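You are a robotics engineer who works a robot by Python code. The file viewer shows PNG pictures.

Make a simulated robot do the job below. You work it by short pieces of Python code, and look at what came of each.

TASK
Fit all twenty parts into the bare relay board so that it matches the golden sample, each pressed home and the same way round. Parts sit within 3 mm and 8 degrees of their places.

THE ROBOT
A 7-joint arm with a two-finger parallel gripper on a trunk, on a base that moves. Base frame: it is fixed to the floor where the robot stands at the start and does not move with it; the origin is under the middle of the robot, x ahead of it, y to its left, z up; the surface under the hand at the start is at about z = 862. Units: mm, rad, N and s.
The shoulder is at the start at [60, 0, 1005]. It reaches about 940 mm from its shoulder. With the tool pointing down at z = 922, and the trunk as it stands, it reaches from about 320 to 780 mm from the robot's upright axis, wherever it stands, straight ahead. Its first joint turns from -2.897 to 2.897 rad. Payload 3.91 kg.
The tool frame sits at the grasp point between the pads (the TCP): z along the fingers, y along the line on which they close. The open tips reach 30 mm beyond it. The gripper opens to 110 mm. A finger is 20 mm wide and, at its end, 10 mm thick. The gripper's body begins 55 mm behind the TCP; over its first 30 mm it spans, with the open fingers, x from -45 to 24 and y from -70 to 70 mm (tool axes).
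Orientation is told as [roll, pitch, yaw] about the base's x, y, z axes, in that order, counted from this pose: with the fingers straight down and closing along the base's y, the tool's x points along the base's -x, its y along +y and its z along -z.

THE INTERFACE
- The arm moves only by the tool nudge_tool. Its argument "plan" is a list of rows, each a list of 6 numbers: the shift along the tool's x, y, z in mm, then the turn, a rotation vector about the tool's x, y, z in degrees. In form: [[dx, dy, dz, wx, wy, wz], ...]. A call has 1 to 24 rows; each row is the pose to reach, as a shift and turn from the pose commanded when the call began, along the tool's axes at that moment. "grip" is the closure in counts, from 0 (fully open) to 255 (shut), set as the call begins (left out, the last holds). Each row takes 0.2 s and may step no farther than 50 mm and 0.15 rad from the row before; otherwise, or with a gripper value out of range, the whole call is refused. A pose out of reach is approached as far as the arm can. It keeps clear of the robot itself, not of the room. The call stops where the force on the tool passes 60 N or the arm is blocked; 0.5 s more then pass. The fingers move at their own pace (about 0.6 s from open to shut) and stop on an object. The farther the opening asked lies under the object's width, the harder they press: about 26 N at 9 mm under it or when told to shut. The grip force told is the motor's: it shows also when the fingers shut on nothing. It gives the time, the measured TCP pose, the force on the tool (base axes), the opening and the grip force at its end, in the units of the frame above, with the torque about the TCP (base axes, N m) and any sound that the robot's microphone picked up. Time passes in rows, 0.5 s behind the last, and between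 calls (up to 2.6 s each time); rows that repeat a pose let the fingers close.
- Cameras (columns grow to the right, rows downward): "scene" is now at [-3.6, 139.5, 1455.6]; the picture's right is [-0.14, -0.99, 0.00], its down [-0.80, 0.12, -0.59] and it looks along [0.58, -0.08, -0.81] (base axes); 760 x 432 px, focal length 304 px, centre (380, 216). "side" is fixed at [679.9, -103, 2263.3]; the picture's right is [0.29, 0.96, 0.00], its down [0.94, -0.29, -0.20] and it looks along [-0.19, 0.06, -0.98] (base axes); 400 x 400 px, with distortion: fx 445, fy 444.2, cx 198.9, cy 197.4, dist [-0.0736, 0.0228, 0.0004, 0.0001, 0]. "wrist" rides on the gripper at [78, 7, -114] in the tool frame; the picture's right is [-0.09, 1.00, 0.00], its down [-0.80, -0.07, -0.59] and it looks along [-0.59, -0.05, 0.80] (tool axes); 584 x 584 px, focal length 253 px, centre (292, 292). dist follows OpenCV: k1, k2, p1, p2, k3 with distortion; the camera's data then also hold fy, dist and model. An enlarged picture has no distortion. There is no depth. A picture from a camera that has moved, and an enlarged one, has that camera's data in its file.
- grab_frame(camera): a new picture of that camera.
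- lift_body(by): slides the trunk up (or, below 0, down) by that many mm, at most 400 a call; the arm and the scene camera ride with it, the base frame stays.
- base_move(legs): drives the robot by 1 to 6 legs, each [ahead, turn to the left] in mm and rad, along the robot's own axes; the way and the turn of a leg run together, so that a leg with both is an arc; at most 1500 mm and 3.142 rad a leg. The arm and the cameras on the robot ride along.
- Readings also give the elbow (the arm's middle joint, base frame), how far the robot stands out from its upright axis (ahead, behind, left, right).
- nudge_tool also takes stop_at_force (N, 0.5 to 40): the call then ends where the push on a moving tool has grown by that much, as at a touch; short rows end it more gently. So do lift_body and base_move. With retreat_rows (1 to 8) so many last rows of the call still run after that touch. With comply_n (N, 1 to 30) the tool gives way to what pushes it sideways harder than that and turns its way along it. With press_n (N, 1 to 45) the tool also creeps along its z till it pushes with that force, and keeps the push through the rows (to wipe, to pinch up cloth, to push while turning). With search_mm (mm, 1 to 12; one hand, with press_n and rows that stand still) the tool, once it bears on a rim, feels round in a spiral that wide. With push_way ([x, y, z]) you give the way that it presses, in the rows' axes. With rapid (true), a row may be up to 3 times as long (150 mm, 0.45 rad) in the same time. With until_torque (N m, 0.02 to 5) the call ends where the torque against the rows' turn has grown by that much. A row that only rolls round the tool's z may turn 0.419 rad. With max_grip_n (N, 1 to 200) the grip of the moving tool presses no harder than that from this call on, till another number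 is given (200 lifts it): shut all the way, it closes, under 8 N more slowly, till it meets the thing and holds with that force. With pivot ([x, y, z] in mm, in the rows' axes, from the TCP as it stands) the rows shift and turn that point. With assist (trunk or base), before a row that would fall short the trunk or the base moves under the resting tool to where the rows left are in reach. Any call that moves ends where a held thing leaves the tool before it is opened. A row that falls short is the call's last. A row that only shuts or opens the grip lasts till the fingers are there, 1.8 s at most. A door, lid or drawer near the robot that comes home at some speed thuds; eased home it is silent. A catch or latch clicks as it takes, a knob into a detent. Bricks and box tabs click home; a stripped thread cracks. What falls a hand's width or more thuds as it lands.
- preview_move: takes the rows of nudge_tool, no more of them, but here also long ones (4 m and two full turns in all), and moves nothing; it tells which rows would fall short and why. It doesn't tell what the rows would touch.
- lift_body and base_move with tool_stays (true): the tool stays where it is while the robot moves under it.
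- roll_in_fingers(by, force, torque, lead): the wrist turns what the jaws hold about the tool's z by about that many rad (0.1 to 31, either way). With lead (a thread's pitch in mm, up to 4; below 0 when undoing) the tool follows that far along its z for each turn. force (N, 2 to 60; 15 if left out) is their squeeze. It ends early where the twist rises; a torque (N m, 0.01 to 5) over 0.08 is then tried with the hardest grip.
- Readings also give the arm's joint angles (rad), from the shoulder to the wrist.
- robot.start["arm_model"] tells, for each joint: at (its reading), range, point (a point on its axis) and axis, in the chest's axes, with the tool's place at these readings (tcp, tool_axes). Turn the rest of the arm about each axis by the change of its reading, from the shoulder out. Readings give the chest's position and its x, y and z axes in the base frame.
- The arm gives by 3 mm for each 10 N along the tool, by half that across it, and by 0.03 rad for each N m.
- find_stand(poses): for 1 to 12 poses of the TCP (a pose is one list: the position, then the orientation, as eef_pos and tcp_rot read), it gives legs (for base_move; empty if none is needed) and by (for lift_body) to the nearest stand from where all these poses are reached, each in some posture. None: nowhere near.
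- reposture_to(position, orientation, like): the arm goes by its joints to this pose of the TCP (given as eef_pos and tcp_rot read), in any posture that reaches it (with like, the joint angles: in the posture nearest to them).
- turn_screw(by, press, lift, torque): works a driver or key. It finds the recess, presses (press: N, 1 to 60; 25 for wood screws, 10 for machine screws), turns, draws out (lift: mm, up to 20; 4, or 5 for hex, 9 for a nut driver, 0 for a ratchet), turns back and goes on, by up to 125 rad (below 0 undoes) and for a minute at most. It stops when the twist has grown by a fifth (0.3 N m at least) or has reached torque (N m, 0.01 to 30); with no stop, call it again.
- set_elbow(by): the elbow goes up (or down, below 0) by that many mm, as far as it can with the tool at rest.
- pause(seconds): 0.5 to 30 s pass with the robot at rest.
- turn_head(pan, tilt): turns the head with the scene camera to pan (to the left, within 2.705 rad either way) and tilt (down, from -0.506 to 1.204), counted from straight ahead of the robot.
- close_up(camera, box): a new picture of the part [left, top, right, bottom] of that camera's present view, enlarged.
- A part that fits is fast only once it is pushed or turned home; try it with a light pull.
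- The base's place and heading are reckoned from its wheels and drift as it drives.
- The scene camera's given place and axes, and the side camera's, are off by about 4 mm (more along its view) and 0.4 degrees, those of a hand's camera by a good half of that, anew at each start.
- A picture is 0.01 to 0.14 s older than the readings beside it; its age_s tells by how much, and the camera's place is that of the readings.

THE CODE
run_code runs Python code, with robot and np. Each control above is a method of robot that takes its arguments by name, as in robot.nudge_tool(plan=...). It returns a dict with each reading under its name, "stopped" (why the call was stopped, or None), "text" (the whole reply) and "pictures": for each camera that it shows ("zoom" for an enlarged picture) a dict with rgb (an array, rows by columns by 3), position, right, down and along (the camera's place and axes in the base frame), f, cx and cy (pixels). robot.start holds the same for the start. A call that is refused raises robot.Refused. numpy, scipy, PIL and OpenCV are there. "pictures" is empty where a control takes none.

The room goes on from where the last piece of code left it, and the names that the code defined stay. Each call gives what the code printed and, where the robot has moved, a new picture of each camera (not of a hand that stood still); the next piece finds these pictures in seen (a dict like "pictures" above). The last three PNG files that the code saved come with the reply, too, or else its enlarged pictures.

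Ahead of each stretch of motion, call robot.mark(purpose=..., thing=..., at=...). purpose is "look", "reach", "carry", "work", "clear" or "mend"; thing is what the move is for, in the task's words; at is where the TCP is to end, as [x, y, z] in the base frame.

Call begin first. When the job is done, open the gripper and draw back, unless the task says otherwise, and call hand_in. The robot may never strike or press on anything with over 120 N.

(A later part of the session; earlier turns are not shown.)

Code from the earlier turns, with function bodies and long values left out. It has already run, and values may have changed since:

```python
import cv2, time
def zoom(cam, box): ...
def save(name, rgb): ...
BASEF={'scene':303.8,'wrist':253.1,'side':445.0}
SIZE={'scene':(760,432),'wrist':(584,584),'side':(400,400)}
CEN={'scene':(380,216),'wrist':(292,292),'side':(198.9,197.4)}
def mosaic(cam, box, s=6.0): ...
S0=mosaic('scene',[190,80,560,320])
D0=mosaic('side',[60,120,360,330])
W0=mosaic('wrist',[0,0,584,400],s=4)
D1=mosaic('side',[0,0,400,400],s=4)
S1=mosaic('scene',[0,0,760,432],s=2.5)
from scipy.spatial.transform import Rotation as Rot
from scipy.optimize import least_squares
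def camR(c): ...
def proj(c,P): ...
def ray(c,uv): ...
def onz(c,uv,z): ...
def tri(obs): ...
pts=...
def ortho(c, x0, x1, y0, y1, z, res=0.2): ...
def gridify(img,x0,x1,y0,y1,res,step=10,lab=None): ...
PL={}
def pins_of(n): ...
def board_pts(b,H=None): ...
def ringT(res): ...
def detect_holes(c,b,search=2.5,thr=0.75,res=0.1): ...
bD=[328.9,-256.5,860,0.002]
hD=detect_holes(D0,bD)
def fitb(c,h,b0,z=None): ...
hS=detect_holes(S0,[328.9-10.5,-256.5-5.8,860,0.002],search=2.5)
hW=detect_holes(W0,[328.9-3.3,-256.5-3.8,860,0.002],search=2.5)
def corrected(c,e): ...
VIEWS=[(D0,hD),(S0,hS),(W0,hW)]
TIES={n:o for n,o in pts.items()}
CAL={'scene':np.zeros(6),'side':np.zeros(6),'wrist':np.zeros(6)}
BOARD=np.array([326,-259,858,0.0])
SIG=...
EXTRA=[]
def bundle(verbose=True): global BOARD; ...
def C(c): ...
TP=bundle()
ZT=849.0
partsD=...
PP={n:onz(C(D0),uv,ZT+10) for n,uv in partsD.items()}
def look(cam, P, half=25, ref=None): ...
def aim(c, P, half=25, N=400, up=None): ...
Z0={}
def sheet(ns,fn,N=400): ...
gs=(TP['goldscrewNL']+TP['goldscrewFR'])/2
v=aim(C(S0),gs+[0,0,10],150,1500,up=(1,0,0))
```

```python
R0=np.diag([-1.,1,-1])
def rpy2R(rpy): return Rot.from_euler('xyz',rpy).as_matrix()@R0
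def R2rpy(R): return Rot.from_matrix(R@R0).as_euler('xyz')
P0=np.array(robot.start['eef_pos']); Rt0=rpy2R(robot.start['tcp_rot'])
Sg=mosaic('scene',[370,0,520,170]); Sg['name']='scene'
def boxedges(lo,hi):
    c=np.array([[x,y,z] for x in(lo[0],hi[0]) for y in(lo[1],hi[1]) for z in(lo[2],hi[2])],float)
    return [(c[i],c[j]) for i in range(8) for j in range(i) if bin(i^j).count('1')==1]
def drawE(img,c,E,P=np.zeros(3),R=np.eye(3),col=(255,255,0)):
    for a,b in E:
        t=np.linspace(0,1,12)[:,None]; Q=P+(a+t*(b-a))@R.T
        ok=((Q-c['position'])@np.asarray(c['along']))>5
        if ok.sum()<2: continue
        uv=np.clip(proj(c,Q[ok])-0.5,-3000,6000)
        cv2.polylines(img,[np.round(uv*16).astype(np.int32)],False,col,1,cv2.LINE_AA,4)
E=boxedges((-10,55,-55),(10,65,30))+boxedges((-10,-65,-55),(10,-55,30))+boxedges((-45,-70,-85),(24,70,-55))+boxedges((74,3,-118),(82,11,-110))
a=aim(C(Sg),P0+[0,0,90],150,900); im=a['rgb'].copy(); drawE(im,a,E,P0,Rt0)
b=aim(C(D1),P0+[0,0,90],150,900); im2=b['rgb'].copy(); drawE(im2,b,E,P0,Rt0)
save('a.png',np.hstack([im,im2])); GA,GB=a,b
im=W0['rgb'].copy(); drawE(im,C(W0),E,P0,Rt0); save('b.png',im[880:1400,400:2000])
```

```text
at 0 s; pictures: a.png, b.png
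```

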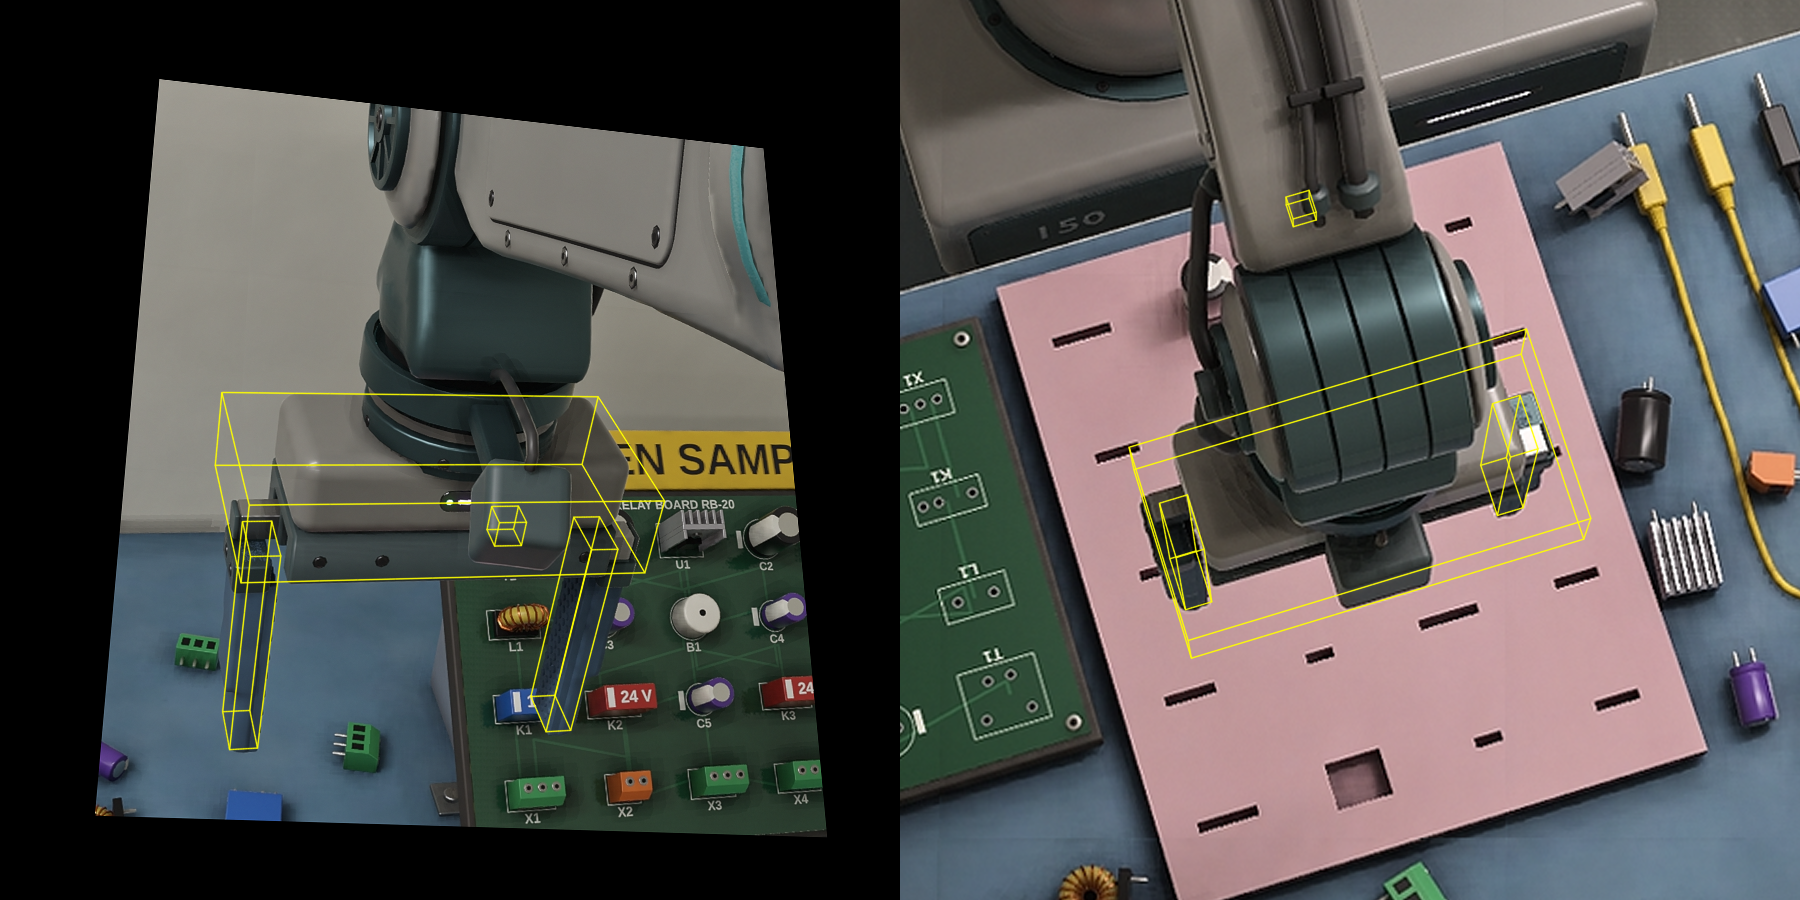

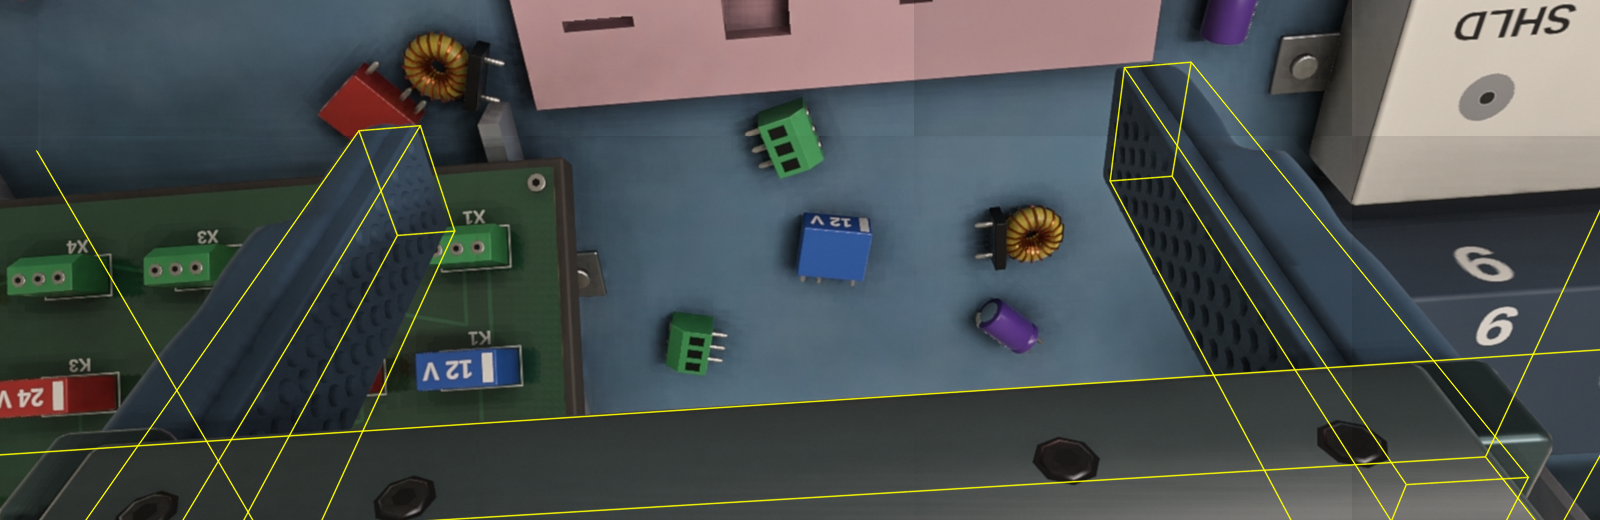

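```python
lib=r'''
from scipy.spatial import ConvexHull
from scipy.ndimage import map_coordinates
def hull_planes(V):
    h=ConvexHull(V); eq=h.equations; keep=[]
    for e in eq:
        if not any(np.abs(e-k).max()<1e-6 for k in keep): keep.append(e)
    return np.array(keep)
def prism(prof,y0,y1,edges=True):
    n=len(prof); V=np.array([(x,y,z) for y in(y0,y1) for x,z in prof],float)
    E=[(i,(i+1)%n) for i in range(n)]+[(n+i,n+(i+1)%n) for i in range(n)]+[(i,i+n) for i in range(n)]
    return dict(t='poly',V=V,E=E if edges else [])
def box(lo,hi,edges=True): return prism([(lo[0],lo[2]),(hi[0],lo[2]),(hi[0],hi[2]),(lo[0],hi[2])],lo[1],hi[1],edges)
def cyl(x,y,r,z0,z1,caps=(1,1),w=1.0): return dict(t='cyl',x=x,y=y,r=r,z0=z0,z1=z1,caps=caps,w=w)
DIM={'g':dict(w=25.,d=14.,h=19.,h1=12.,c=5.),'o':dict(w=17.4,d=14.,h=19.,h1=12.,c=5.),'K':dict(w=29.,d=13.,h=25.),
     'p':dict(r=8.,h=25.),'k':dict(r=11.,h=32.),'B':dict(r=11.,h=18.),'U':dict(w=25.,d=18.,h=32.),'L':dict(w=24.,d=11.,b=4.,R=8.,r=5.,zc=16.),'T':dict(w=32.,d=27.,h=26.)}
PINL=7.0; PINR=0.9
SLOT={'g':'X1','o':'X2','K':'K1','p':'C3','k':'C1','B':'B1','U':'U1','L':'L1','T':'T1'}
def model(kind,D=None):
    D=D or DIM[kind]; M=[]
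    if kind in'go': M.append(prism([(-D['d']/2,0),(D['d']/2,0),(D['d']/2,D['h']),(-D['d']/2+D['c'],D['h']),(-D['d']/2,D['h1'])],-D['w']/2,D['w']/2))
    if kind in'KUT': M.append(box((-D['d']/2,-D['w']/2,0),(D['d']/2,D['w']/2,D['h'])))
    if kind in'pkB': M.append(cyl(0,0,D['r'],0,D['h']))
    if kind=='L':
        M.append(box((-D['d']/2,-D['w']/2,0),(D['d']/2,D['w']/2,D['b']))); M.append(dict(t='tor',R=D['R'],r=D['r'],zc=D['zc']))
    for x,y in pins_of(SLOT[kind]): M.append(dict(t='pin',x=x,y=y,r=D.get('pr',PINR),L=D.get('pl',PINL)))
    return M
_A=np.linspace(0,2*np.pi,24,endpoint=False)
def occl_planes(m):
    if m['t']=='poly': return hull_planes(m['V'])
    if m['t']=='cyl':
        n=np.stack([np.cos(_A),np.sin(_A),0*_A],1); d=-(n[:,0]*m['x']+n[:,1]*m['y']+m['r']*0.99)
        return np.vstack([np.c_[n,d],[0,0,1,-m['z1']],[0,0,-1,m['z0']]])
    if m['t']=='tor':
        V=np.array([(m['r']*np.sin(b),(m['R']+m['r']*np.cos(b))*np.cos(a),m['zc']+(m['R']+m['r']*np.cos(b))*np.sin(a)) for a in _A[::2] for b in np.linspace(-np.pi/2,np.pi/2,5)])
        return ConvexHull(V).equations
def blocked(pl,Q,cam,eps=0.08):
    d=cam-Q; a=Q@pl[:,:3].T+pl[:,3]+eps; b=d@pl[:,:3].T
    with np.errstate(divide='ignore',invalid='ignore'): t=-a/b
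    t0=np.where(b<0,t,0).max(1).clip(0); t1=np.where(b>0,t,1).min(1).clip(None,1)
    return (t0<t1)&~((np.abs(b)<1e-12)&(a>0)).any(1)
def edge_samples(M,cam,n=14):
    # fixed number of samples: points, tangents, weights (part frame; cam in part frame)
    Q=[];T=[];W=[]; t=np.linspace(0.08,0.92,n)[:,None]
    for m in M:
        if m['t']=='poly':
            for i,j in m['E']:
                a,b=m['V'][i],m['V'][j]; L=np.linalg.norm(b-a); Q.append(a+t*(b-a)); T.append(np.tile((b-a)/L,(n,1))); W.append(np.full(n,min(1,np.sqrt(L/15))))
        elif m['t']=='cyl':
            v=cam[:2]-(m['x'],m['y']); a0=np.arctan2(v[1],v[0]); da=np.arccos(min(1,m['r']/np.linalg.norm(v)))
            for s in(1,-1):
                p=np.array([m['x']+m['r']*np.cos(a0+s*da),m['y']+m['r']*np.sin(a0+s*da),m['z0']])
                Q.append(p+t*np.array([0,0,m['z1']-m['z0']])); T.append(np.tile([0,0,1.],(n,1))); W.append(np.full(n,m['w']))
            A=np.linspace(0,2*np.pi,2*n+8,endpoint=False)
            for z,on in zip((m['z0'],m['z1']),m['caps']):
                if on: Q.append(np.stack([m['x']+m['r']*np.cos(A),m['y']+m['r']*np.sin(A),0*A+z],1)); T.append(np.stack([-np.sin(A),np.cos(A),0*A],1)); W.append(np.full(len(A),m['w']))
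        elif m['t']=='pin':
            v=cam[:2]-(m['x'],m['y']); v=v/np.linalg.norm(v); s=np.array([-v[1],v[0],0]); zz=np.linspace(-0.8,-m['L']+1.6,6)[:,None]
            for sg in(1,-1):
                Q.append(np.array([m['x'],m['y'],0])+sg*m['r']*s+zz*np.array([0,0,1])); T.append(np.tile([0,0,1.],(6,1))); W.append(np.full(6,1.0))
            c0=np.array([m['x'],m['y'],-m['L']+0.5]); u=np.cross(cam-c0,s); u/=np.linalg.norm(u); u*=-np.sign(u[2])
            Q.append([c0+0.5*u]); T.append([s]); W.append([1.0])
        elif m['t']=='tor':
            A=np.linspace(0,2*np.pi,48,endpoint=False); e=np.stack([0*A,np.cos(A),np.sin(A)],1); c0=m['R']*e+(0,0,m['zc']); tg=np.stack([0*A,-np.sin(A),np.cos(A)],1)
            nn=np.cross(cam-c0,tg); nn/=np.linalg.norm(nn,axis=1)[:,None]; nn*=np.sign((nn*e).sum(1))[:,None]
            Q.append(c0+m['r']*nn); T.append(tg); W.append(np.full(48,0.4))
    return np.vstack(Q),np.vstack(T),np.concatenate(W)
def finger_occ(P,R,gap,pad=0.5):
    O=[]
    for s in(1,-1):
        y0,y1=sorted((s*(gap/2-0.3),s*(gap/2+13)))
        O.append((hull_planes(box((-10-pad,y0,-55),(10+pad,y1,30+pad))['V']),P,R))
    O.append((hull_planes(box((-25,-60,-110),(25,60,-54))['V']),P,R))
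    return O
def visible(M,Q,c,P,R):
    cam=(c['position']-P)@R; v=np.ones(len(Q),bool)
    for m in M:
        pl=occl_planes(m)
        if pl is not None: v&=~blocked(pl,Q,cam)
    Qw=P+Q@R.T
    for pl,Po,Ro in c.get('occ',[]): v&=~blocked(pl,(Qw-Po)@Ro,(c['position']-Po)@Ro,0)
    uv=proj(c,Qw); h,w=c['rgb'].shape[:2]
    return v&(uv[:,0]>4)&(uv[:,0]<w-4)&(uv[:,1]>4)&(uv[:,1]<h-4)
def prep(c):
    if 'g' not in c: c['g']=cv2.GaussianBlur(np.sqrt(c['rgb'].astype(np.float32)/255+0.01)*255,(0,0),0.8)
def fitpose(kind,cams,P,R,searches=(2.0,1.2,0.8,0.5,0.4),dims=(),prior=(3.0,0.2),extra=None,D=None,shift=None,M=None):
    # cams: corrected cameras. shift: sigma (mm) of a free picture shift per camera
    D=dict(D or DIM[kind]); D.setdefault('pl',PINL); D.setdefault('pr',PINR); P=np.array(P,float); R=np.array(R,float); P00,R00=P.copy(),R.copy()
    ctr=np.array([0,0,10.]); sh=np.zeros((len(cams),2)); shift=np.array(shift if shift is not None else [1e-3]*len(cams)); Mfix=M
    for srch in searches:
        M=Mfix or model(kind,D); data=[]
        for ci,c in enumerate(cams):
            prep(c); Q,T,W=edge_samples(M,(c['position']-P)@R); v=visible(M,Q,c,P,R)
            sc=c['f']/np.linalg.norm(P-c['position'])
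            uv=proj(c,P+Q@R.T)+sh[ci]*sc; tt=proj(c,P+(Q+0.1*T)@R.T)+sh[ci]*sc-uv; ln=np.linalg.norm(tt,axis=1); v&=ln>0.02*sc; tt/=ln[:,None]+1e-12; nn=np.stack([-tt[:,1],tt[:,0]],1)
            s=np.arange(-srch*sc-1.5,srch*sc+1.51,0.25); prof=0
            for o in(-0.3,0,0.3):
                S=uv[:,None]+s[None,:,None]*nn[:,None]+o*sc*tt[:,None]-0.5
                prof=prof+np.stack([map_coordinates(c['g'][...,k],[S[...,1],S[...,0]],order=1,mode='nearest') for k in range(3)],-1)/3
            G=np.linalg.norm(prof[:,4:]-prof[:,:-4],axis=2); s2=s[2:-2]
            loc=np.zeros_like(G,bool); loc[:,1:-1]=(G[:,1:-1]>=G[:,:-2])&(G[:,1:-1]>=G[:,2:])
            sco=np.where(loc,np.minimum(G,25)*np.exp(-0.5*(s2/(srch*sc*0.8+0.5))**2),0); j=sco.argmax(1); g=G[np.arange(len(j)),j]
            v&=(sco.max(1)>0)&(g>2.5)
            sig=np.hypot(0.08,0.45/sc)
            data.append((c,v,uv+s2[j][:,None]*nn,nn,W*np.minimum(1,g/10)/sig,sc))
        nd=len(dims)
        def un(p):
            R2=R@Rot.from_rotvec(p[3:6]).as_matrix(); P2=P+R@ctr+p[:3]-R2@ctr; D2=dict(D)
            for k,x in zip(dims,p[6:6+nd]): D2[k]=D[k]+x
            return P2,R2,D2,p[6+nd:].reshape(-1,2)
        def f(p,parts=False):
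            P2,R2,D2,s2=un(p); M2=model(kind,D2) if nd else M; r=[]
            for (c,v,tg,nn,w,sc),s_ in zip(data,s2):
                Q,_,_=edge_samples(M2,(c['position']-P2)@R2); e=((proj(c,P2+Q[v]@R2.T)+s_*sc-tg[v])*nn[v]).sum(1)/sc
                r.append(e if parts else e*w[v]*min(1,0.4/srch))
            if parts: return r
            return np.concatenate(r)
        def F(p):
            P2,R2,D2,s2=un(p); r=f(p); r=np.sign(r)*np.sqrt(np.log1p(r*r))*0.6
            q=[r,(P2+R2@ctr-P00-R00@ctr)/prior[0],Rot.from_matrix(R00.T@R2).as_rotvec()/prior[1],p[6:6+nd]/2,(s2/shift[:,None]).ravel()]
            if extra: q.append(np.atleast_1d(extra(P2,R2,D2)))
            return np.concatenate(q)
        p0=np.r_[np.zeros(6+nd),sh.ravel()]
        sol=least_squares(F,p0,x_scale=np.r_[1,1,1,.05,.05,.05,np.ones(nd),np.repeat(shift,2)],max_nfev=25)
        res=f(sol.x,True); P,R,D,sh=un(sol.x)
    sd=np.sqrt(np.diag(np.linalg.pinv(sol.jac.T@sol.jac)))
    return dict(P=P,R=R,D=D,sh=sh,med=[round(float(np.median(np.abs(r))),2) if len(r) else None for r in res],n=[len(r) for r in res],sd=np.r_[sd[:3],np.degrees(sd[3:6])])
def overlay(kind,c,P,R,half=26,N=400,D=None,up=(1,0,0),sh=None,M=None,gam=0.75,zc=10):
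    v=aim(c,P+R@[0,0,zc],half,N,up=up); im=np.clip(255*(v['rgb']/255.)**gam,0,255).astype(np.uint8)
    M=M or model(kind,D); Q,T,W=edge_samples(M,(c['position']-P)@R,n=18); vis=visible(M,Q,c,P,R)
    uv=proj(c,P+Q[vis]@R.T)
    if sh is not None: uv=uv+sh*c['f']/np.linalg.norm(P-c['position'])
    for u in proj(v,c['position']+100*ray(c,uv))-0.5: cv2.circle(im,tuple(np.round(u*16).astype(int)),14,(255,255,0),-1,cv2.LINE_AA,4)
    return im
def frame(Z,Y):
    Z=np.array(Z,float); Z/=np.linalg.norm(Z); Y=np.array(Y,float); Y=Y-Z*(Y@Z); Y/=np.linalg.norm(Y); return np.stack([np.cross(Y,Z),Y,Z],1)
'''
open('/workdir/vis.py','w').write(lib); exec(lib)
def sv(n,cam): return aim(C(Z0[n][cam]),PP[n],28,400,up=(1,0,0))
def T3(n,col,*uvs):
    o=[(sv(n,cam),(uv[0]-400*col,uv[1]-400*i)) for i,(cam,uv) in enumerate(zip(('side','scene','wrist'),uvs)) if uv is not None]
    return tri(o)[0]
# pin tips (+Y pin, -Y pin) and one point further up the part
a=T3('bA',0,(146,52),(137,513),(148,906)); b=T3('bA',0,(299,83),(289,557),(297,928)); print(a,b,np.linalg.norm(a-b))
cs=[T3('bA',0,(110,98),(119,514),(115,920)),T3('bA',0,(315,140),(308,571),(308,950)),T3('bA',0,(277,312),(281,692),(280,1092)),T3('bA',0,(78,272),(80,632),(80,1059)),T3('bA',0,None,(262,747),(281,1137))]
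print(np.array(cs))
cs=[T3('g1',0,(226,102),(231,524),(229,912)),T3('g1',0,(271,275),(275,656),(274,1062)),T3('g1',0,(192,294),(189,662),(186,1080)),T3('g1',0,(148,305),(140,684),(141,1102)),T3('g1',0,None,(128,719),(146,1132)),T3('g1',0,(316,224),(303,661),(315,1043))]
print(np.array(cs))
```

```text
[599.73   9.25 853.59] [595.37 -12.5  854.04] 22.194613996290922
[[593.41  13.55 859.11]
 [587.83 -14.29 859.19]
 [563.58  -9.68 859.59]
 [569.18  18.31 859.43]
 [563.11  -9.86 848.54]]
[[538.71 -17.88 860.3 ]
 [514.55 -24.01 861.29]
 [511.86 -12.25 860.27]
 [509.87  -6.05 856.7 ]
 [509.22  -6.3  849.29]
 [521.03 -30.09 854.1 ]]
at 0 s; pictures: none, as the robot has not moved
```

```python
def ang(d): return np.array([np.cos(np.radians(d)),np.sin(np.radians(d)),0])
KIND={'g1':'g','g2':'g','g3':'g','bA':'K','bB':'K','rA':'K','rB':'K','LA':'L','LB':'L','pA':'p','pB':'p','pC':'p','kB':'k','kA':'k','UA':'U','UB':'U','oA':'o','oB':'o','bz':'B'}
DIM['K'].update(w=28.6,d=12.5,h=24.7)
def from_tips(tp,tm,top,Ly=0):
    # tips of the +Y and -Y pins and a point at the middle of the top face
    mid=(tp+tm)/2; R=frame(top-mid,tp-tm); return mid+R[:,2]*PINL,R
I={}
I['bA']=from_tips(a,b,np.array([566.3,4.3,853.7]))
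def lie(n,col,tp,tm,Z):
    p=T3(n,col,*tp); m=T3(n,col,*tm); R=frame(Z,p-m); Y=(p-m)/np.linalg.norm(p-m); Z=np.array(Z,float); Z=Z-Y*(Y@Z); R=frame(Z,Y); print(n,p,m,np.linalg.norm(p-m)); I[n]=((p+m)/2+R[:,2]*PINL,R)
lie('bB',1,((511,73),(508,511),(528,880)),((662,61),(659,484),(661,858)),(-1,0,0.1))
lie('rA',2,((937,311),(928,697),(928,1112)),((840,190),(843,571),(840,978)),(0.57,-0.82,0))
lie('rB',3,((1529,143),(1523,537),None),((1511,296),(1511,677),None),(0,1,-0.15))
lie('g1',0,((316,224),(303,661),(315,1043)),((289,120),(274,577),(284,952)),(0,1,0))
lie('g2',1,((510,122),(503,547),(507,954)),((481,228),(476,616),(477,1030)),(0,-1,0))
lie('g3',2,((1027,321),(1019,708),None),((924,292),(916,672),None),(1,0,0))
lie('pA',0,((131,84),(123,538),(139,940)),((90,122),(84,556),(99,970)),(-0.7,-0.7,0))
lie('pB',1,((560,324),(554,718),(570,1134)),((613,330),(610,724),(621,1133)),(1,0,0))
lie('pC',2,((1138,180),(1137,577),(1128,963)),((1123,214),(1126,575),(1098,982)),(0,1,-0.2))
lie('kB',3,((1351,331),(1340,749),(1362,1147)),((1323,342),(1324,709),(1320,1141)),(0.92,-0.38,0))
lie('UA',0,((251,359),(246,758),(257,1167)),((125,343),(117,748),(139,1161)),(1,0,0))
lie('LA',3,((1552,136),(1545,585),(1555,944)),((1557,249),(1550,667),(1561,1042)),(0,1,0))
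lie('LB',4,((1669,98),(1668,505),(1667,903)),((1630,203),(1631,580),(1629,995)),(-0.3,-0.9,-0.15))
p=T3('oB',4,(1696,161),(1694,572),(1706,968)); R=frame((-0.4,-0.92,0),(0,0,-1)); I['oB']=(p+R@[0,3.8,7],R); print('oB',p)
p=T3('UB',1,(776,160),(783,526),None); t=T3('UB',1,(528,300),(551,585),None); t2=T3('UB',1,(745,237),(759,579),None); t3=T3('UB',1,(506,193),(527,476),None); print('UB',p,t,t2,t3)
Z=t-t2; X=t-t3; R=frame(Z,np.cross(Z,X)); I['UB']=(p+R@[0,-9,7],R)
s1=T3('oA',3,(1378,218),(1431,548),(1435,978)); s2=T3('oA',3,(1430,235),(1473,578),(1479,1003)); print('oA',s1,s2)
R=frame((-0.15,0,1),s2-s1); I['oA']=((s1+s2)/2-R@[2,0,19.5],R)
t=T3('bz',2,(984,213),(982,557),None); print('bz',t); R=frame((0,0.1,1),(0,1,0)); I['bz']=(t-R[:,2]*18,R)
t=onz(sv('kA','scene'),(1836-1600,549-400),892); print('kA',t); I['kA']=(t-[0,0,32],np.eye(3))
def cams0(n):
    L=[]
    for cam in('side','scene','wrist'):
        c=Z0[n][cam]
        if c is None or (n,cam) in(('g3','wrist'),): continue
        c=aim(C(c),PP[n],34,400 if cam=='wrist' else 260,up=(1,0,0)); c['occ']=finger_occ(P0,Rt0,110); c['name']=cam; L.append(c)
    return L
FD={'g':('w','d','h','h1','c','pl'),'o':('w','d','h','h1','c'),'K':('w','d','h','pl','pr'),'p':('r','h','pl'),'k':('r','h','pl'),'B':('r','h'),'U':('w','d','h'),'L':('w','d','b','r','zc')}
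FIT={}
for n in KIND:
    cs=cams0(n); FIT[n]=f=fitpose(KIND[n],cs,*I[n],dims=FD[KIND[n]],shift=[0.3]*len(cs))
    print(n,f['P'],'Z',f['R'][:,2],'Y',f['R'][:,1],{k:round(v,1) for k,v in f['D'].items()},f['med'])
def fsheet(ns,fn,N=300):
    cols=[]
    for n in ns:
        f=FIT[n]; ims=[overlay(KIND[n],c,f['P'],f['R'],N=N,D=f['D'],sh=s) for c,s in zip(cams0(n),f['sh'])]
        while len(ims)<3: ims.append(np.zeros((N,N,3),np.uint8))
        cv2.putText(ims[0],n,(5,20),0,0.6,(255,255,0),2); cols.append(np.vstack(ims))
    save(fn,np.hstack(cols))
ns=list(KIND); fsheet(ns[:7],'a.png'); fsheet(ns[7:13],'b.png'); fsheet(ns[13:],'c.png')
```

```text
bB [340.15 244.08 856.64] [342.99 222.4  855.81] 21.879939554126075
rA [ 478.02 -166.48  853.95] [ 495.33 -152.93  853.96] 21.987623327944497
rB [423.12 447.14 853.55] [401.18 449.71 853.22] 22.096475095463507
g1 [521.03 -30.09 854.1 ] [535.72 -26.06 854.07] 15.22915696570784
g2 [637.18 -52.88 854.18] [622.28 -48.91 854.43] 15.42323825410296
g3 [699.53  13.32 854.35] [703.63  27.88 854.48] 15.126389846869484
pA [644.15  89.43 854.74] [638.81  95.05 855.71] 7.815245147191633
pB [464.16 157.99 855.53] [463.41 150.39 855.06] 7.64585298712539
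pC [425.46 234.62 855.92] [421.69 235.23 862.2 ] 7.3431087568369415
kB [337.06 152.27 853.09] [337.76 154.33 863.15] 10.296243891826371
UA [393.19 137.35 854.13] [394.97 155.25 854.26] 17.985434506822397
LA [587.93  62.73 854.67] [571.95  62.26 854.28] 15.992831717514132
LB [ 497.36 -123.88  854.34] [ 482.53 -118.46  854.42] 15.795252188873185
oB [398.91 206.85 859.77]
UB [251.59 138.22 863.77] [235.35 169.51 883.16] [241.67 141.66 868.64] [250.96 172.58 884.12]
oA [ 428.51 -279.09  872.96] [ 425.98 -286.29  873.28]
bz [333.2  309.42 870.34]
kA [244.33 -20.17 892.  ]
g1 [526.61 -21.13 854.18] Z [-0.27  0.96 -0.01] Y [-0.96 -0.27 -0.  ] {'w': np.float64(24.6), 'd': np.float64(13.4), 'h': np.float64(18.8), 'h1': np.float64(12.8), 'c': np.float64(4.0), 'pl': np.float64(7.1), 'pr': 0.9} [0.06, 0.07, 0.06]
g2 [628.02 -57.92 853.92] Z [-0.26 -0.97  0.01] Y [ 0.97 -0.26 -0.01] {'w': np.float64(24.7), 'd': np.float64(13.5), 'h': np.float64(18.8), 'h1': np.float64(13.1), 'c': np.float64(4.2), 'pl': np.float64(7.1), 'pr': 0.9} [0.11, 0.11, 0.07]
g3 [708.33  18.81 854.22] Z [ 0.97 -0.26 -0.  ] Y [-0.26 -0.97 -0.02] {'w': np.float64(24.3), 'd': np.float64(13.5), 'h': np.float64(19.5), 'h1': np.float64(11.3), 'c': np.float64(5.3), 'pl': np.float64(6.7), 'pr': 0.9} [0.16, 0.09]
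bA [590.2   -0.34 853.7 ] Z [-0.98  0.2  -0.02] Y [ 0.2   0.98 -0.02] {'w': np.float64(28.8), 'd': np.float64(12.4), 'h': np.float64(24.4), 'pl': np.float64(7.2), 'pr': np.float64(1.0)} [0.11, 0.11, 0.06]
bB [334.31 232.27 856.93] Z [-0.99 -0.12  0.05] Y [-0.12  0.99  0.  ] {'w': np.float64(28.7), 'd': np.float64(12.7), 'h': np.float64(24.5), 'pl': np.float64(7.2), 'pr': np.float64(1.0)} [0.15, 0.12, 0.08]
rA [ 491.35 -165.86  853.24] Z [ 0.6  -0.8   0.03] Y [-0.8  -0.6   0.01] {'w': np.float64(28.8), 'd': np.float64(12.3), 'h': np.float64(24.5), 'pl': np.float64(7.4), 'pr': np.float64(1.1)} [0.19, 0.08, 0.06]
rB [412.74 455.37 853.78] Z [ 0.12  0.99 -0.02] Y [ 0.99 -0.12  0.02] {'w': np.float64(28.4), 'd': np.float64(12.3), 'h': np.float64(24.4), 'pl': np.float64(7.0), 'pr': np.float64(0.6)} [0.12, 0.07]
LA [579.73  69.79 854.29] Z [-0.03  1.   -0.04] Y [1.   0.04 0.02] {'w': np.float64(23.3), 'd': np.float64(13.3), 'b': np.float64(4.6), 'R': 8.0, 'r': np.float64(4.8), 'zc': np.float64(16.7), 'pl': 7.0, 'pr': 0.9} [0.14, 0.11, 0.07]
LB [ 487.81 -128.07  854.2 ] Z [-0.34 -0.94 -0.05] Y [ 0.94 -0.34 -0.01] {'w': np.float64(23.8), 'd': np.float64(12.8), 'b': np.float64(4.7), 'R': 8.0, 'r': np.float64(4.9), 'zc': np.float64(17.0), 'pl': 7.0, 'pr': 0.9} [0.12, 0.12, 0.08]
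pA [635.17  86.9  855.76] Z [-0.7  -0.72 -0.02] Y [ 0.7  -0.68 -0.24] {'r': np.float64(7.7), 'h': np.float64(23.7), 'pl': np.float64(7.5), 'pr': 0.9} [0.1, 0.08, 0.14]
pB [471.1 153.6 854.4] Z [ 0.99 -0.12  0.03] Y [0.12 0.99 0.02] {'r': np.float64(7.8), 'h': np.float64(24.5), 'pl': np.float64(6.8), 'pr': 0.9} [0.12, 0.15, 0.12]
pC [423.36 242.1  857.51] Z [-0.08  0.99 -0.08] Y [ 0.57 -0.02 -0.82] {'r': np.float64(7.8), 'h': np.float64(24.3), 'pl': np.float64(6.3), 'pr': 0.9} [0.22, 0.16, 0.09]
kB [344.22 150.24 858.38] Z [ 0.91 -0.41  0.  ] Y [-0.08 -0.19 -0.98] {'r': np.float64(10.9), 'h': np.float64(31.6), 'pl': np.float64(7.5), 'pr': 0.9} [0.12, 0.11, 0.06]
kA [244.54 -19.97 860.62] Z [-0. -0.  1.] Y [0.13 0.99 0.  ] {'r': np.float64(11.1), 'h': np.float64(29.4), 'pl': np.float64(7.0), 'pr': 0.9} [0.15, 0.07]
UA [401.67 145.41 854.69] Z [ 0.99 -0.11  0.04] Y [-0.11 -0.99  0.02] {'w': np.float64(25.1), 'd': np.float64(15.1), 'h': np.float64(31.2), 'pl': 7.0, 'pr': 0.9} [0.14, 0.09, 0.13]
UB [249.37 148.09 858.92] Z [-0.2   0.88  0.42] Y [ 0.01 -0.43  0.9 ] {'w': np.float64(24.2), 'd': np.float64(16.2), 'h': np.float64(32.3), 'pl': 7.0, 'pr': 0.9} [0.12, 0.12]
oA [ 429.76 -283.71  853.98] Z [-0.04  0.02  1.  ] Y [-0.32 -0.95  0.  ] {'w': np.float64(17.1), 'd': np.float64(13.7), 'h': np.float64(18.8), 'h1': np.float64(13.5), 'c': np.float64(3.7), 'pl': 7.0, 'pr': 0.9} [0.07, 0.07, 0.04]
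oB [396.49 200.16 855.79] Z [-0.37 -0.93  0.01] Y [ 0.01 -0.01 -1.  ] {'w': np.float64(16.6), 'd': np.float64(13.9), 'h': np.float64(18.7), 'h1': np.float64(12.8), 'c': np.float64(4.0), 'pl': 7.0, 'pr': 0.9} [0.08, 0.06, 0.08]
bz [333.27 309.29 853.69] Z [-0.02  0.01  1.  ] Y [-0.15  0.99 -0.01] {'r': np.float64(11.0), 'h': np.float64(15.7), 'pl': 7.0, 'pr': 0.9} [0.08, 0.06]
at 0 s; pictures: b.png, c.png
```

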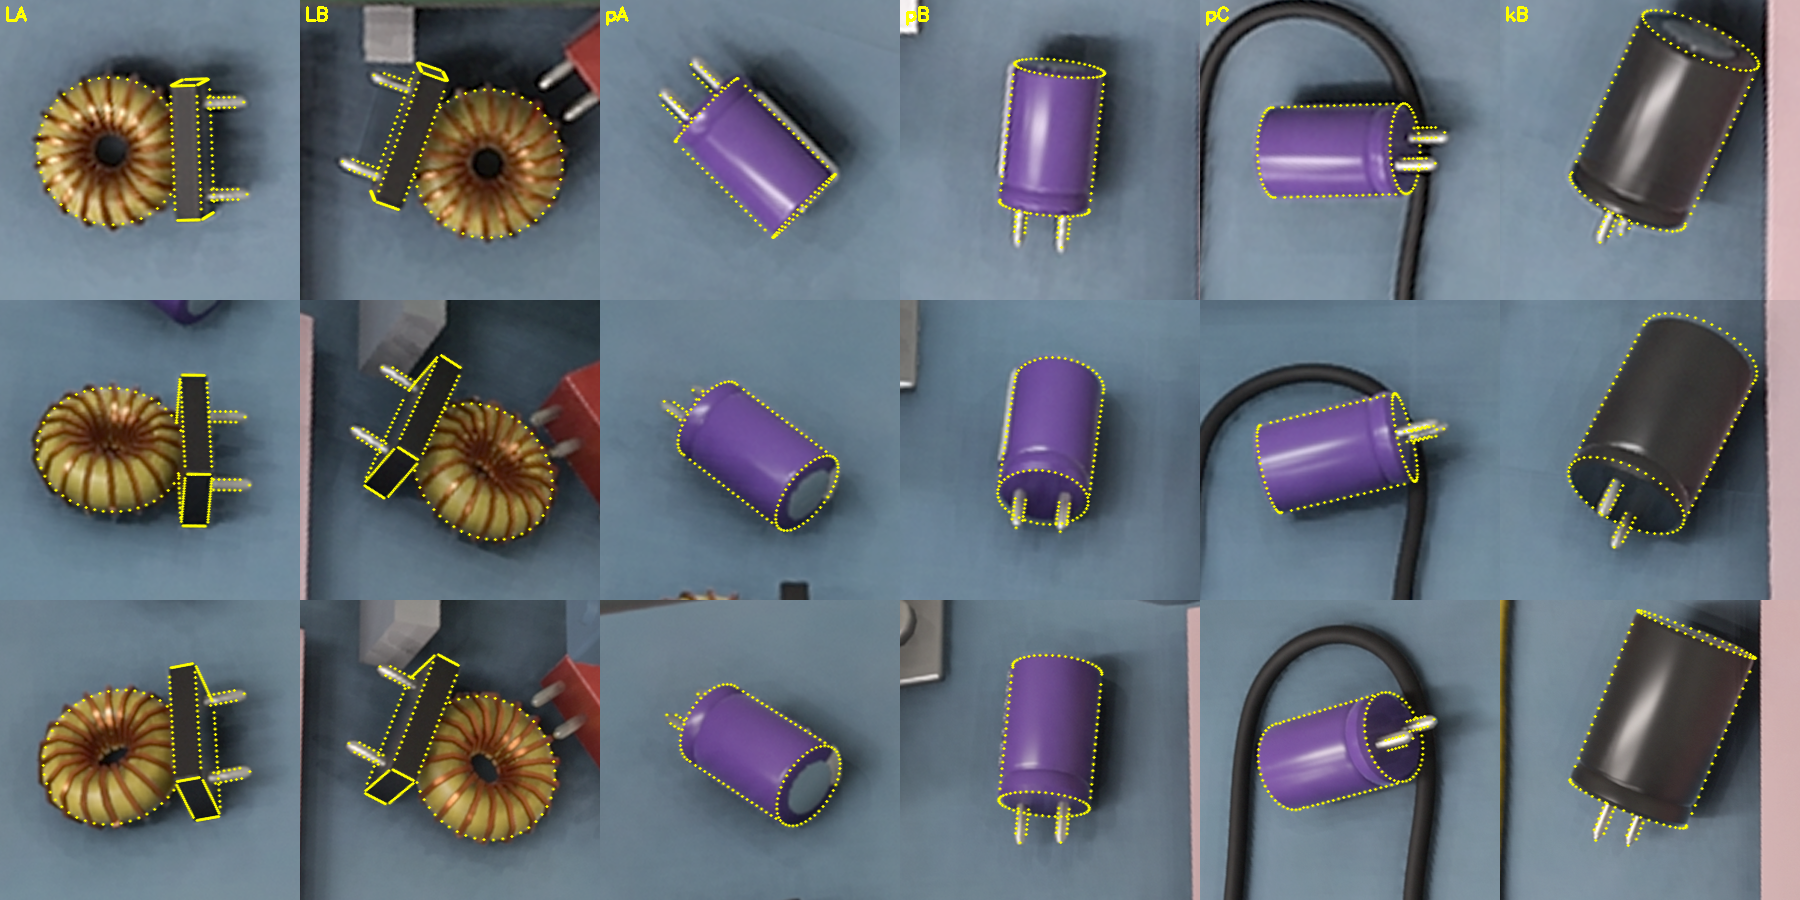

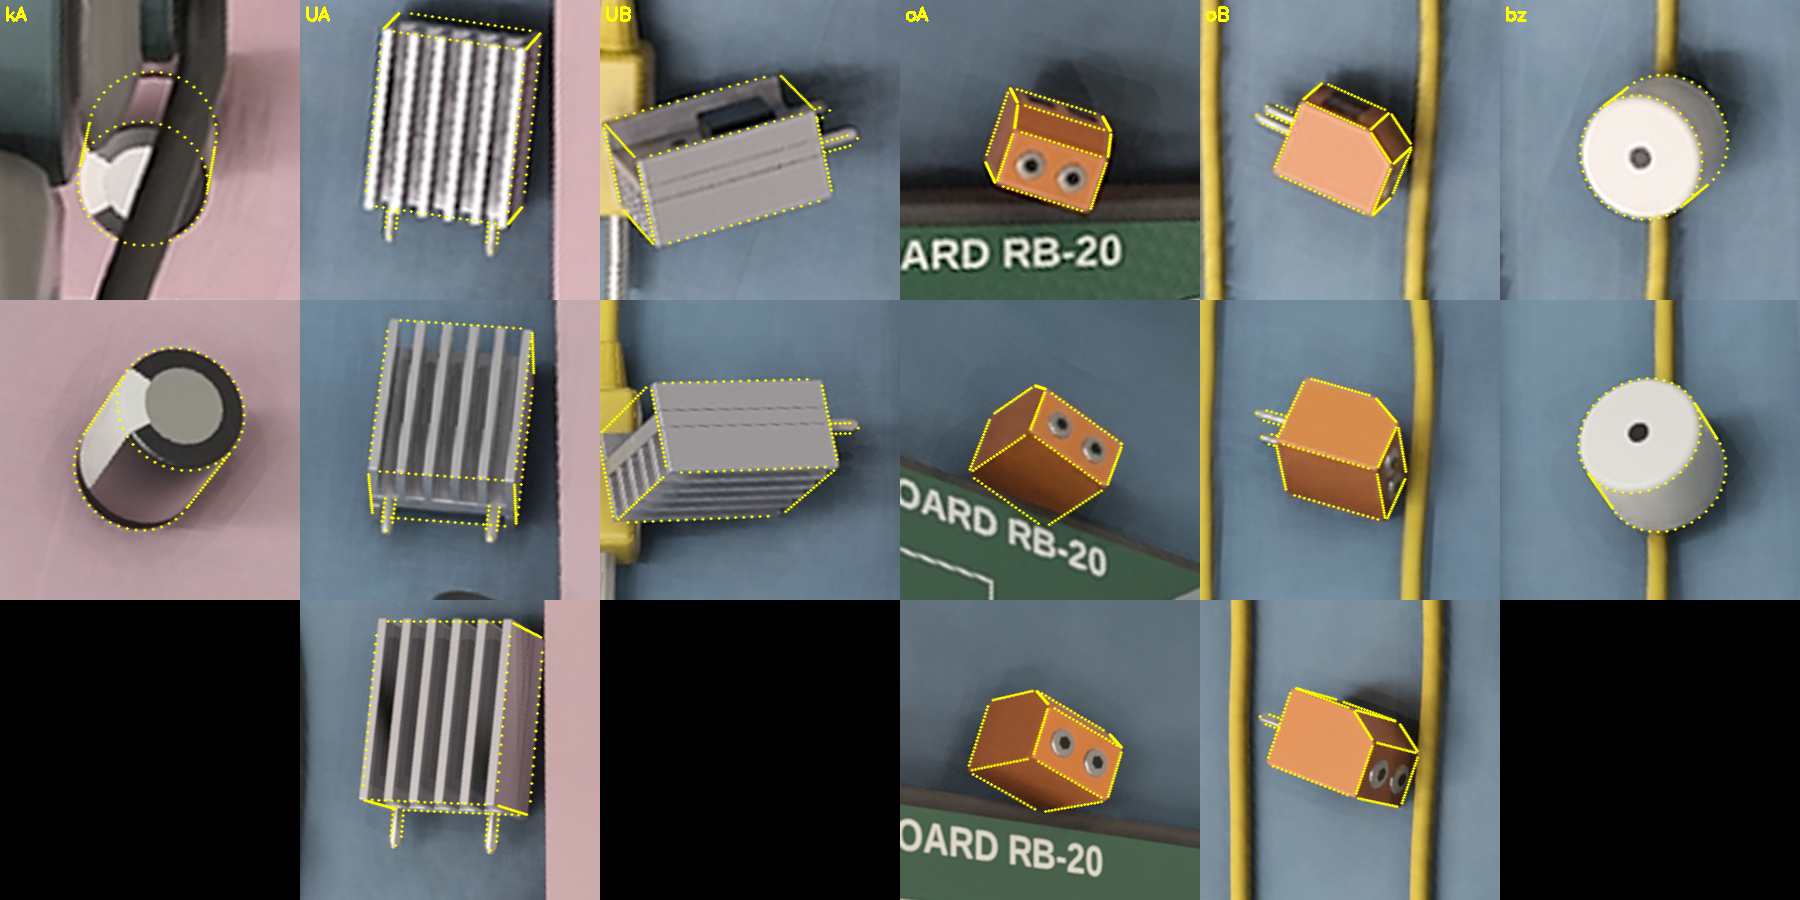

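```python
DIM['g'].update(w=24.7,d=13.7,h=18.8,h1=13.0,c=4.0); DIM['o'].update(w=17.0,d=13.7,h=18.8,h1=13.0,c=4.0); DIM['K'].update(w=28.8,d=12.5,h=24.6)
DIM['p'].update(r=7.85,h=24.4); DIM['k'].update(r=11.0,h=31.8); DIM['B'].update(r=11,h=15.8); DIM['U'].update(w=24.5,d=16,h=32); DIM['L'].update(w=23.8,d=13,b=4.7,R=8,r=4.9,zc=17)
lib2=r'''
AM=robot.start['arm_model']; JA=np.array(AM['axis'],float); JA/=np.linalg.norm(JA,axis=1)[:,None]; JP=np.array(AM['point'],float); JAT=np.array(AM['at']); JR=np.array(AM['range'])
JT=np.array(AM['tcp'],float); JTR=Rot.from_matrix(np.array(AM['tool_axes'],float).T).as_matrix()
def rod(a,t):
    K=np.array([[0,-a[2],a[1]],[a[2],0,-a[0]],[-a[1],a[0],0]]); return np.eye(3)+np.sin(t)*K+(1-np.cos(t))*K@K
def fk(q,chest):
    R=np.eye(3) if len(chest)<4 else rod((0,0,1),chest[3]); p=np.array(chest[:3],float); pts=[];ax=[]
    for i in range(7):
        pts.append(p+R@JP[i]); ax.append(R@JA[i]); Ri=rod(JA[i],q[i]-JAT[i]); p=p+R@(JP[i]-Ri@JP[i]); R=R@Ri
    return p+R@JT,R@JTR,np.array(pts),np.array(ax)
def rv(R): return Rot.from_matrix(R).as_rotvec()
def ik(P,R,chest,q0,it=60,bias=0.0):
    q=np.array(q0,float)
    for _ in range(it):
        p,r,pts,ax=fk(q,chest); e=np.r_[(P-p)/300,rv(R@r.T)]
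        if np.linalg.norm(e)<1e-4 and not bias: break
        J=np.vstack([np.cross(ax,p-pts).T/300,ax.T]); w=np.ones(7)
        for _2 in range(3):
            Jw=J*w; Ji=Jw.T@np.linalg.inv(Jw@Jw.T+1e-4*np.eye(6)); dq=w*(Ji@e)
            hit=((q<=JR[:,0]+1e-6)&(dq<0))|((q>=JR[:,1]-1e-6)&(dq>0))
            if not hit.any(): break
            w[hit]=0
        if bias:
            u=(q-JR.mean(1))/(JR[:,1]-JR[:,0])*2; dq+=(np.eye(7)-np.linalg.pinv(J)@J)@(-bias*u**7)
        m=np.abs(dq).max(); q=np.clip(q+dq*min(1,0.3/max(m,1e-9)),JR[:,0],JR[:,1])
    p,r,_,_=fk(q,chest); return q,np.linalg.norm(P-p)+300*np.linalg.norm(rv(R@r.T))
def margin(q): return np.minimum(q-JR[:,0],JR[:,1]-q)
def boxsurf(lo,hi,s):
    g=[np.linspace(a,b,max(2,int(np.ceil((b-a)/s))+1)) for a,b in zip(lo,hi)]; Q=np.stack(np.meshgrid(*g,indexing='ij'),-1).reshape(-1,3)
    return Q[((Q==np.array(lo))|(Q==np.array(hi))).any(1)]
def cylsurf(r,z0,z1): return np.array([(r*np.cos(a),r*np.sin(a),z) for a in _A for z in np.linspace(z0,z1,6)])
HB={'body':np.vstack([boxsurf((-24,-57,-102),(24,57,-55),6),boxsurf((-45,-17,-102),(-24,17,-62),5)]),
    'cam':np.vstack([boxsurf((62,-10,-138),(100,24,-98),5),boxsurf((30,-3,-135),(70,17,-112),8)]),'wrist':np.vstack([cylsurf(40,-135,-102),cylsurf(48,-250,-135)])}
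_F1=boxsurf((-10,0,10),(10,10,30),2.0); _F2=boxsurf((-10,0,-55),(10,13.5,10),3.0); _F3=boxsurf((-13,0,-80),(13,16,-42),5); _F=np.vstack([_F1,_F2,_F3])
def handpts(gap):
    d=dict(HB); a=_F+[0,gap/2,0]; d['fing']=np.vstack([a,a*[1,-1,1]]); return d
def obb(c,R,h): return (np.array(c,float),np.array(R,float),np.array(h,float))
def aabb(lo,hi): lo=np.array(lo,float);hi=np.array(hi,float); return obb((lo+hi)/2,np.eye(3),(hi-lo)/2)
def sdf(o,Q):
    q=(Q-o[0])@o[1]
    if len(o[2])==2: d=np.stack([np.hypot(q[:,0],q[:,1])-o[2][0],np.abs(q[:,2])-o[2][1]],1)
    else: d=np.abs(q)-o[2]
    return np.linalg.norm(np.maximum(d,0),axis=1)+np.minimum(d.max(1),0)
def part_obs(kind,P,R):
    D=DIM[kind]
    if kind in'pkB': return [obb(P+R[:,2]*D['h']/2,R,(D['r'],D['h']/2)),obb(P-R[:,2]*3.5,R,(1,7,3.5))]
    if kind=='L': return [obb(P+R[:,2]*2.4,R,(6.5,12,2.4)),obb(P+R[:,2]*17,R[:,[1,2,0]],(13.4,5.3)),obb(P-R[:,2]*3.5,R,(1,9,3.5))]
    return [obb(P+R[:,2]*D['h']/2,R,(D['d']/2,D['w']/2,D['h']/2)),obb(P-R[:,2]*3.5,R,(1 if kind!='T' else 9,abs(pins_of(SLOT[kind])[0][1])+1,3.5))]
def place_pose(n): return board_pts(BOARD,PL[n])[0],rod((0,0,1),BOARD[3])
def slotkind(n): return {'X1':'g','X3':'g','X4':'g','X2':'o','X5':'o','C1':'k','C2':'k'}.get(n,{'C':'p'}.get(n[0],n[0]))
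def build_env():
    zt=BOARD[2]-16; E={}
    E['table']=[aabb((204,-472,zt-30),(853,790,zt))]; fl=TP['foamFL']; fr=TP['foamFR']; nl=TP['foamNL']
    E['foam']=[aabb((nl[0],fr[1]-1,zt),(fl[0],fl[1]+0.5,zt+12))]
    E['board']=[obb(np.r_[BOARD[:2],zt+8],rod((0,0,1),BOARD[3]),(99,139,8))]
    a,b,c=TP['goldscrewNL'],TP['goldscrewNR'],TP['goldscrewFR']; Rg=frame(np.cross(c-b,a-b),a-b); g=(a+c)/2-Rg[:,2]*1.2
    E['gold']=[obb(g+Rg@[14,0,-6],Rg,(113,139,6))]+[o for n in PL for o in part_obs(slotkind(n),g+Rg@np.r_[PL[n],0],Rg)[:-1]]
    E['stand']=[obb(g+Rg@[-10,s*98+8,-22],Rg,(105,5,12)) for s in(1,-1)]
    E['fix']=[aabb((480,198,zt),(560,720,TP['fixturecorner'][2]+12)),aabb((562,198,zt),(652,720,TP['meascorner'][2]+2)),aabb((685,245,zt),(853,720,1400))]
    E['wall']=[aabb((-2000,-600,0),(2000,-468,3000)),aabb((850,-600,0),(1000,2000,3000)),aabb((-200,790,0),(900,900,3000))]
    return E,g,Rg
def clear(P,R,gap,E,skip=(),thr=12,extra=None):
    out={}; H=handpts(gap)
    if extra is not None: H['held']=extra
    for hn,Q in H.items():
        Q=P+Q@R.T; c=Q.mean(0); rad=np.linalg.norm(Q-c,axis=1).max()
        for en,os_ in E.items():
            if en in skip: continue
            d=min([sdf(o,Q).min() for o in os_ if sdf(o,c[None])[0]<rad+thr]+[99])
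            if d<thr: out[hn+'/'+en]=round(float(d),1)
    return out
def grasp(u,beta,a,b,camup,lean=0.0,off=0.0):
    # tool pose in the part frame: hand on side u, beta from the part's axis; fingertip centre at a*u+b*Z
    u=np.array([u[0],u[1],0.]); u/=np.linalg.norm(u); Z=np.array([0,0,1.]); be=np.radians(beta)
    z=-(np.sin(be)*u+np.cos(be)*Z); x=(np.cos(be)*u-np.sin(be)*Z)*(1 if camup else -1); y=np.cross(z,x)
    return a*u+b*Z-30*z+off*y,np.stack([x,y,z],1)
def compose(P,R,G): return P+R@G[0],R@G[1]
'''
open('/workdir/kin.py','w').write(lib2); exec(lib2)
CH=np.array(robot.start['chest position']); q0=np.array(robot.start['joint angles'])
print(fk(q0,CH)[0], fk(q0,CH)[2])
ENV,GC,GR=build_env(); print(GC,GR)
PART={n:(f['P'],f['R']) for n,f in FIT.items()}
for n,(P,R) in PART.items(): ENV[n]=part_obs(KIND[n],P,R)
# draw the environment model over the pictures
def obbE(o):
    h=o[2] if len(o[2])==3 else np.array([o[2][0],o[2][0],o[2][1]]); return [(o[0]+o[1]@a,o[0]+o[1]@b) for a,b in boxedges(-h,h)]
im=S1['rgb'].copy()
for n in('foam','board','gold','stand','fix','table'):
    for o in ENV[n][:3]: drawE(im,C(S1),obbE(o))
save('a.png',im[150:950,:1500])
im=W0['rgb'].copy()
for n in('foam','board','gold','stand','fix'):
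    for o in ENV[n][:3]: drawE(im,C(W0),obbE(o))
save('b.png',im[700:1400,200:2200])
```

```text
[ 412.58  -10.87 1099.97] [[  60.9    -0.5   844.4 ]
 [  60.9    -0.5  1004.4 ]
 [  52.39   -0.5  1118.  ]
 [  70.05   -1.59 1386.1 ]
 [ 188.25   -4.9  1384.36]
 [ 412.49  -10.92 1304.97]
 [ 412.52  -10.9  1234.97]]
[ 585.95 -236.96  942.42] [[ 0.76  0.   -0.64]
 [-0.    1.    0.  ]
 [ 0.64  0.    0.76]]
at 0 s; pictures: a.png, b.png
```

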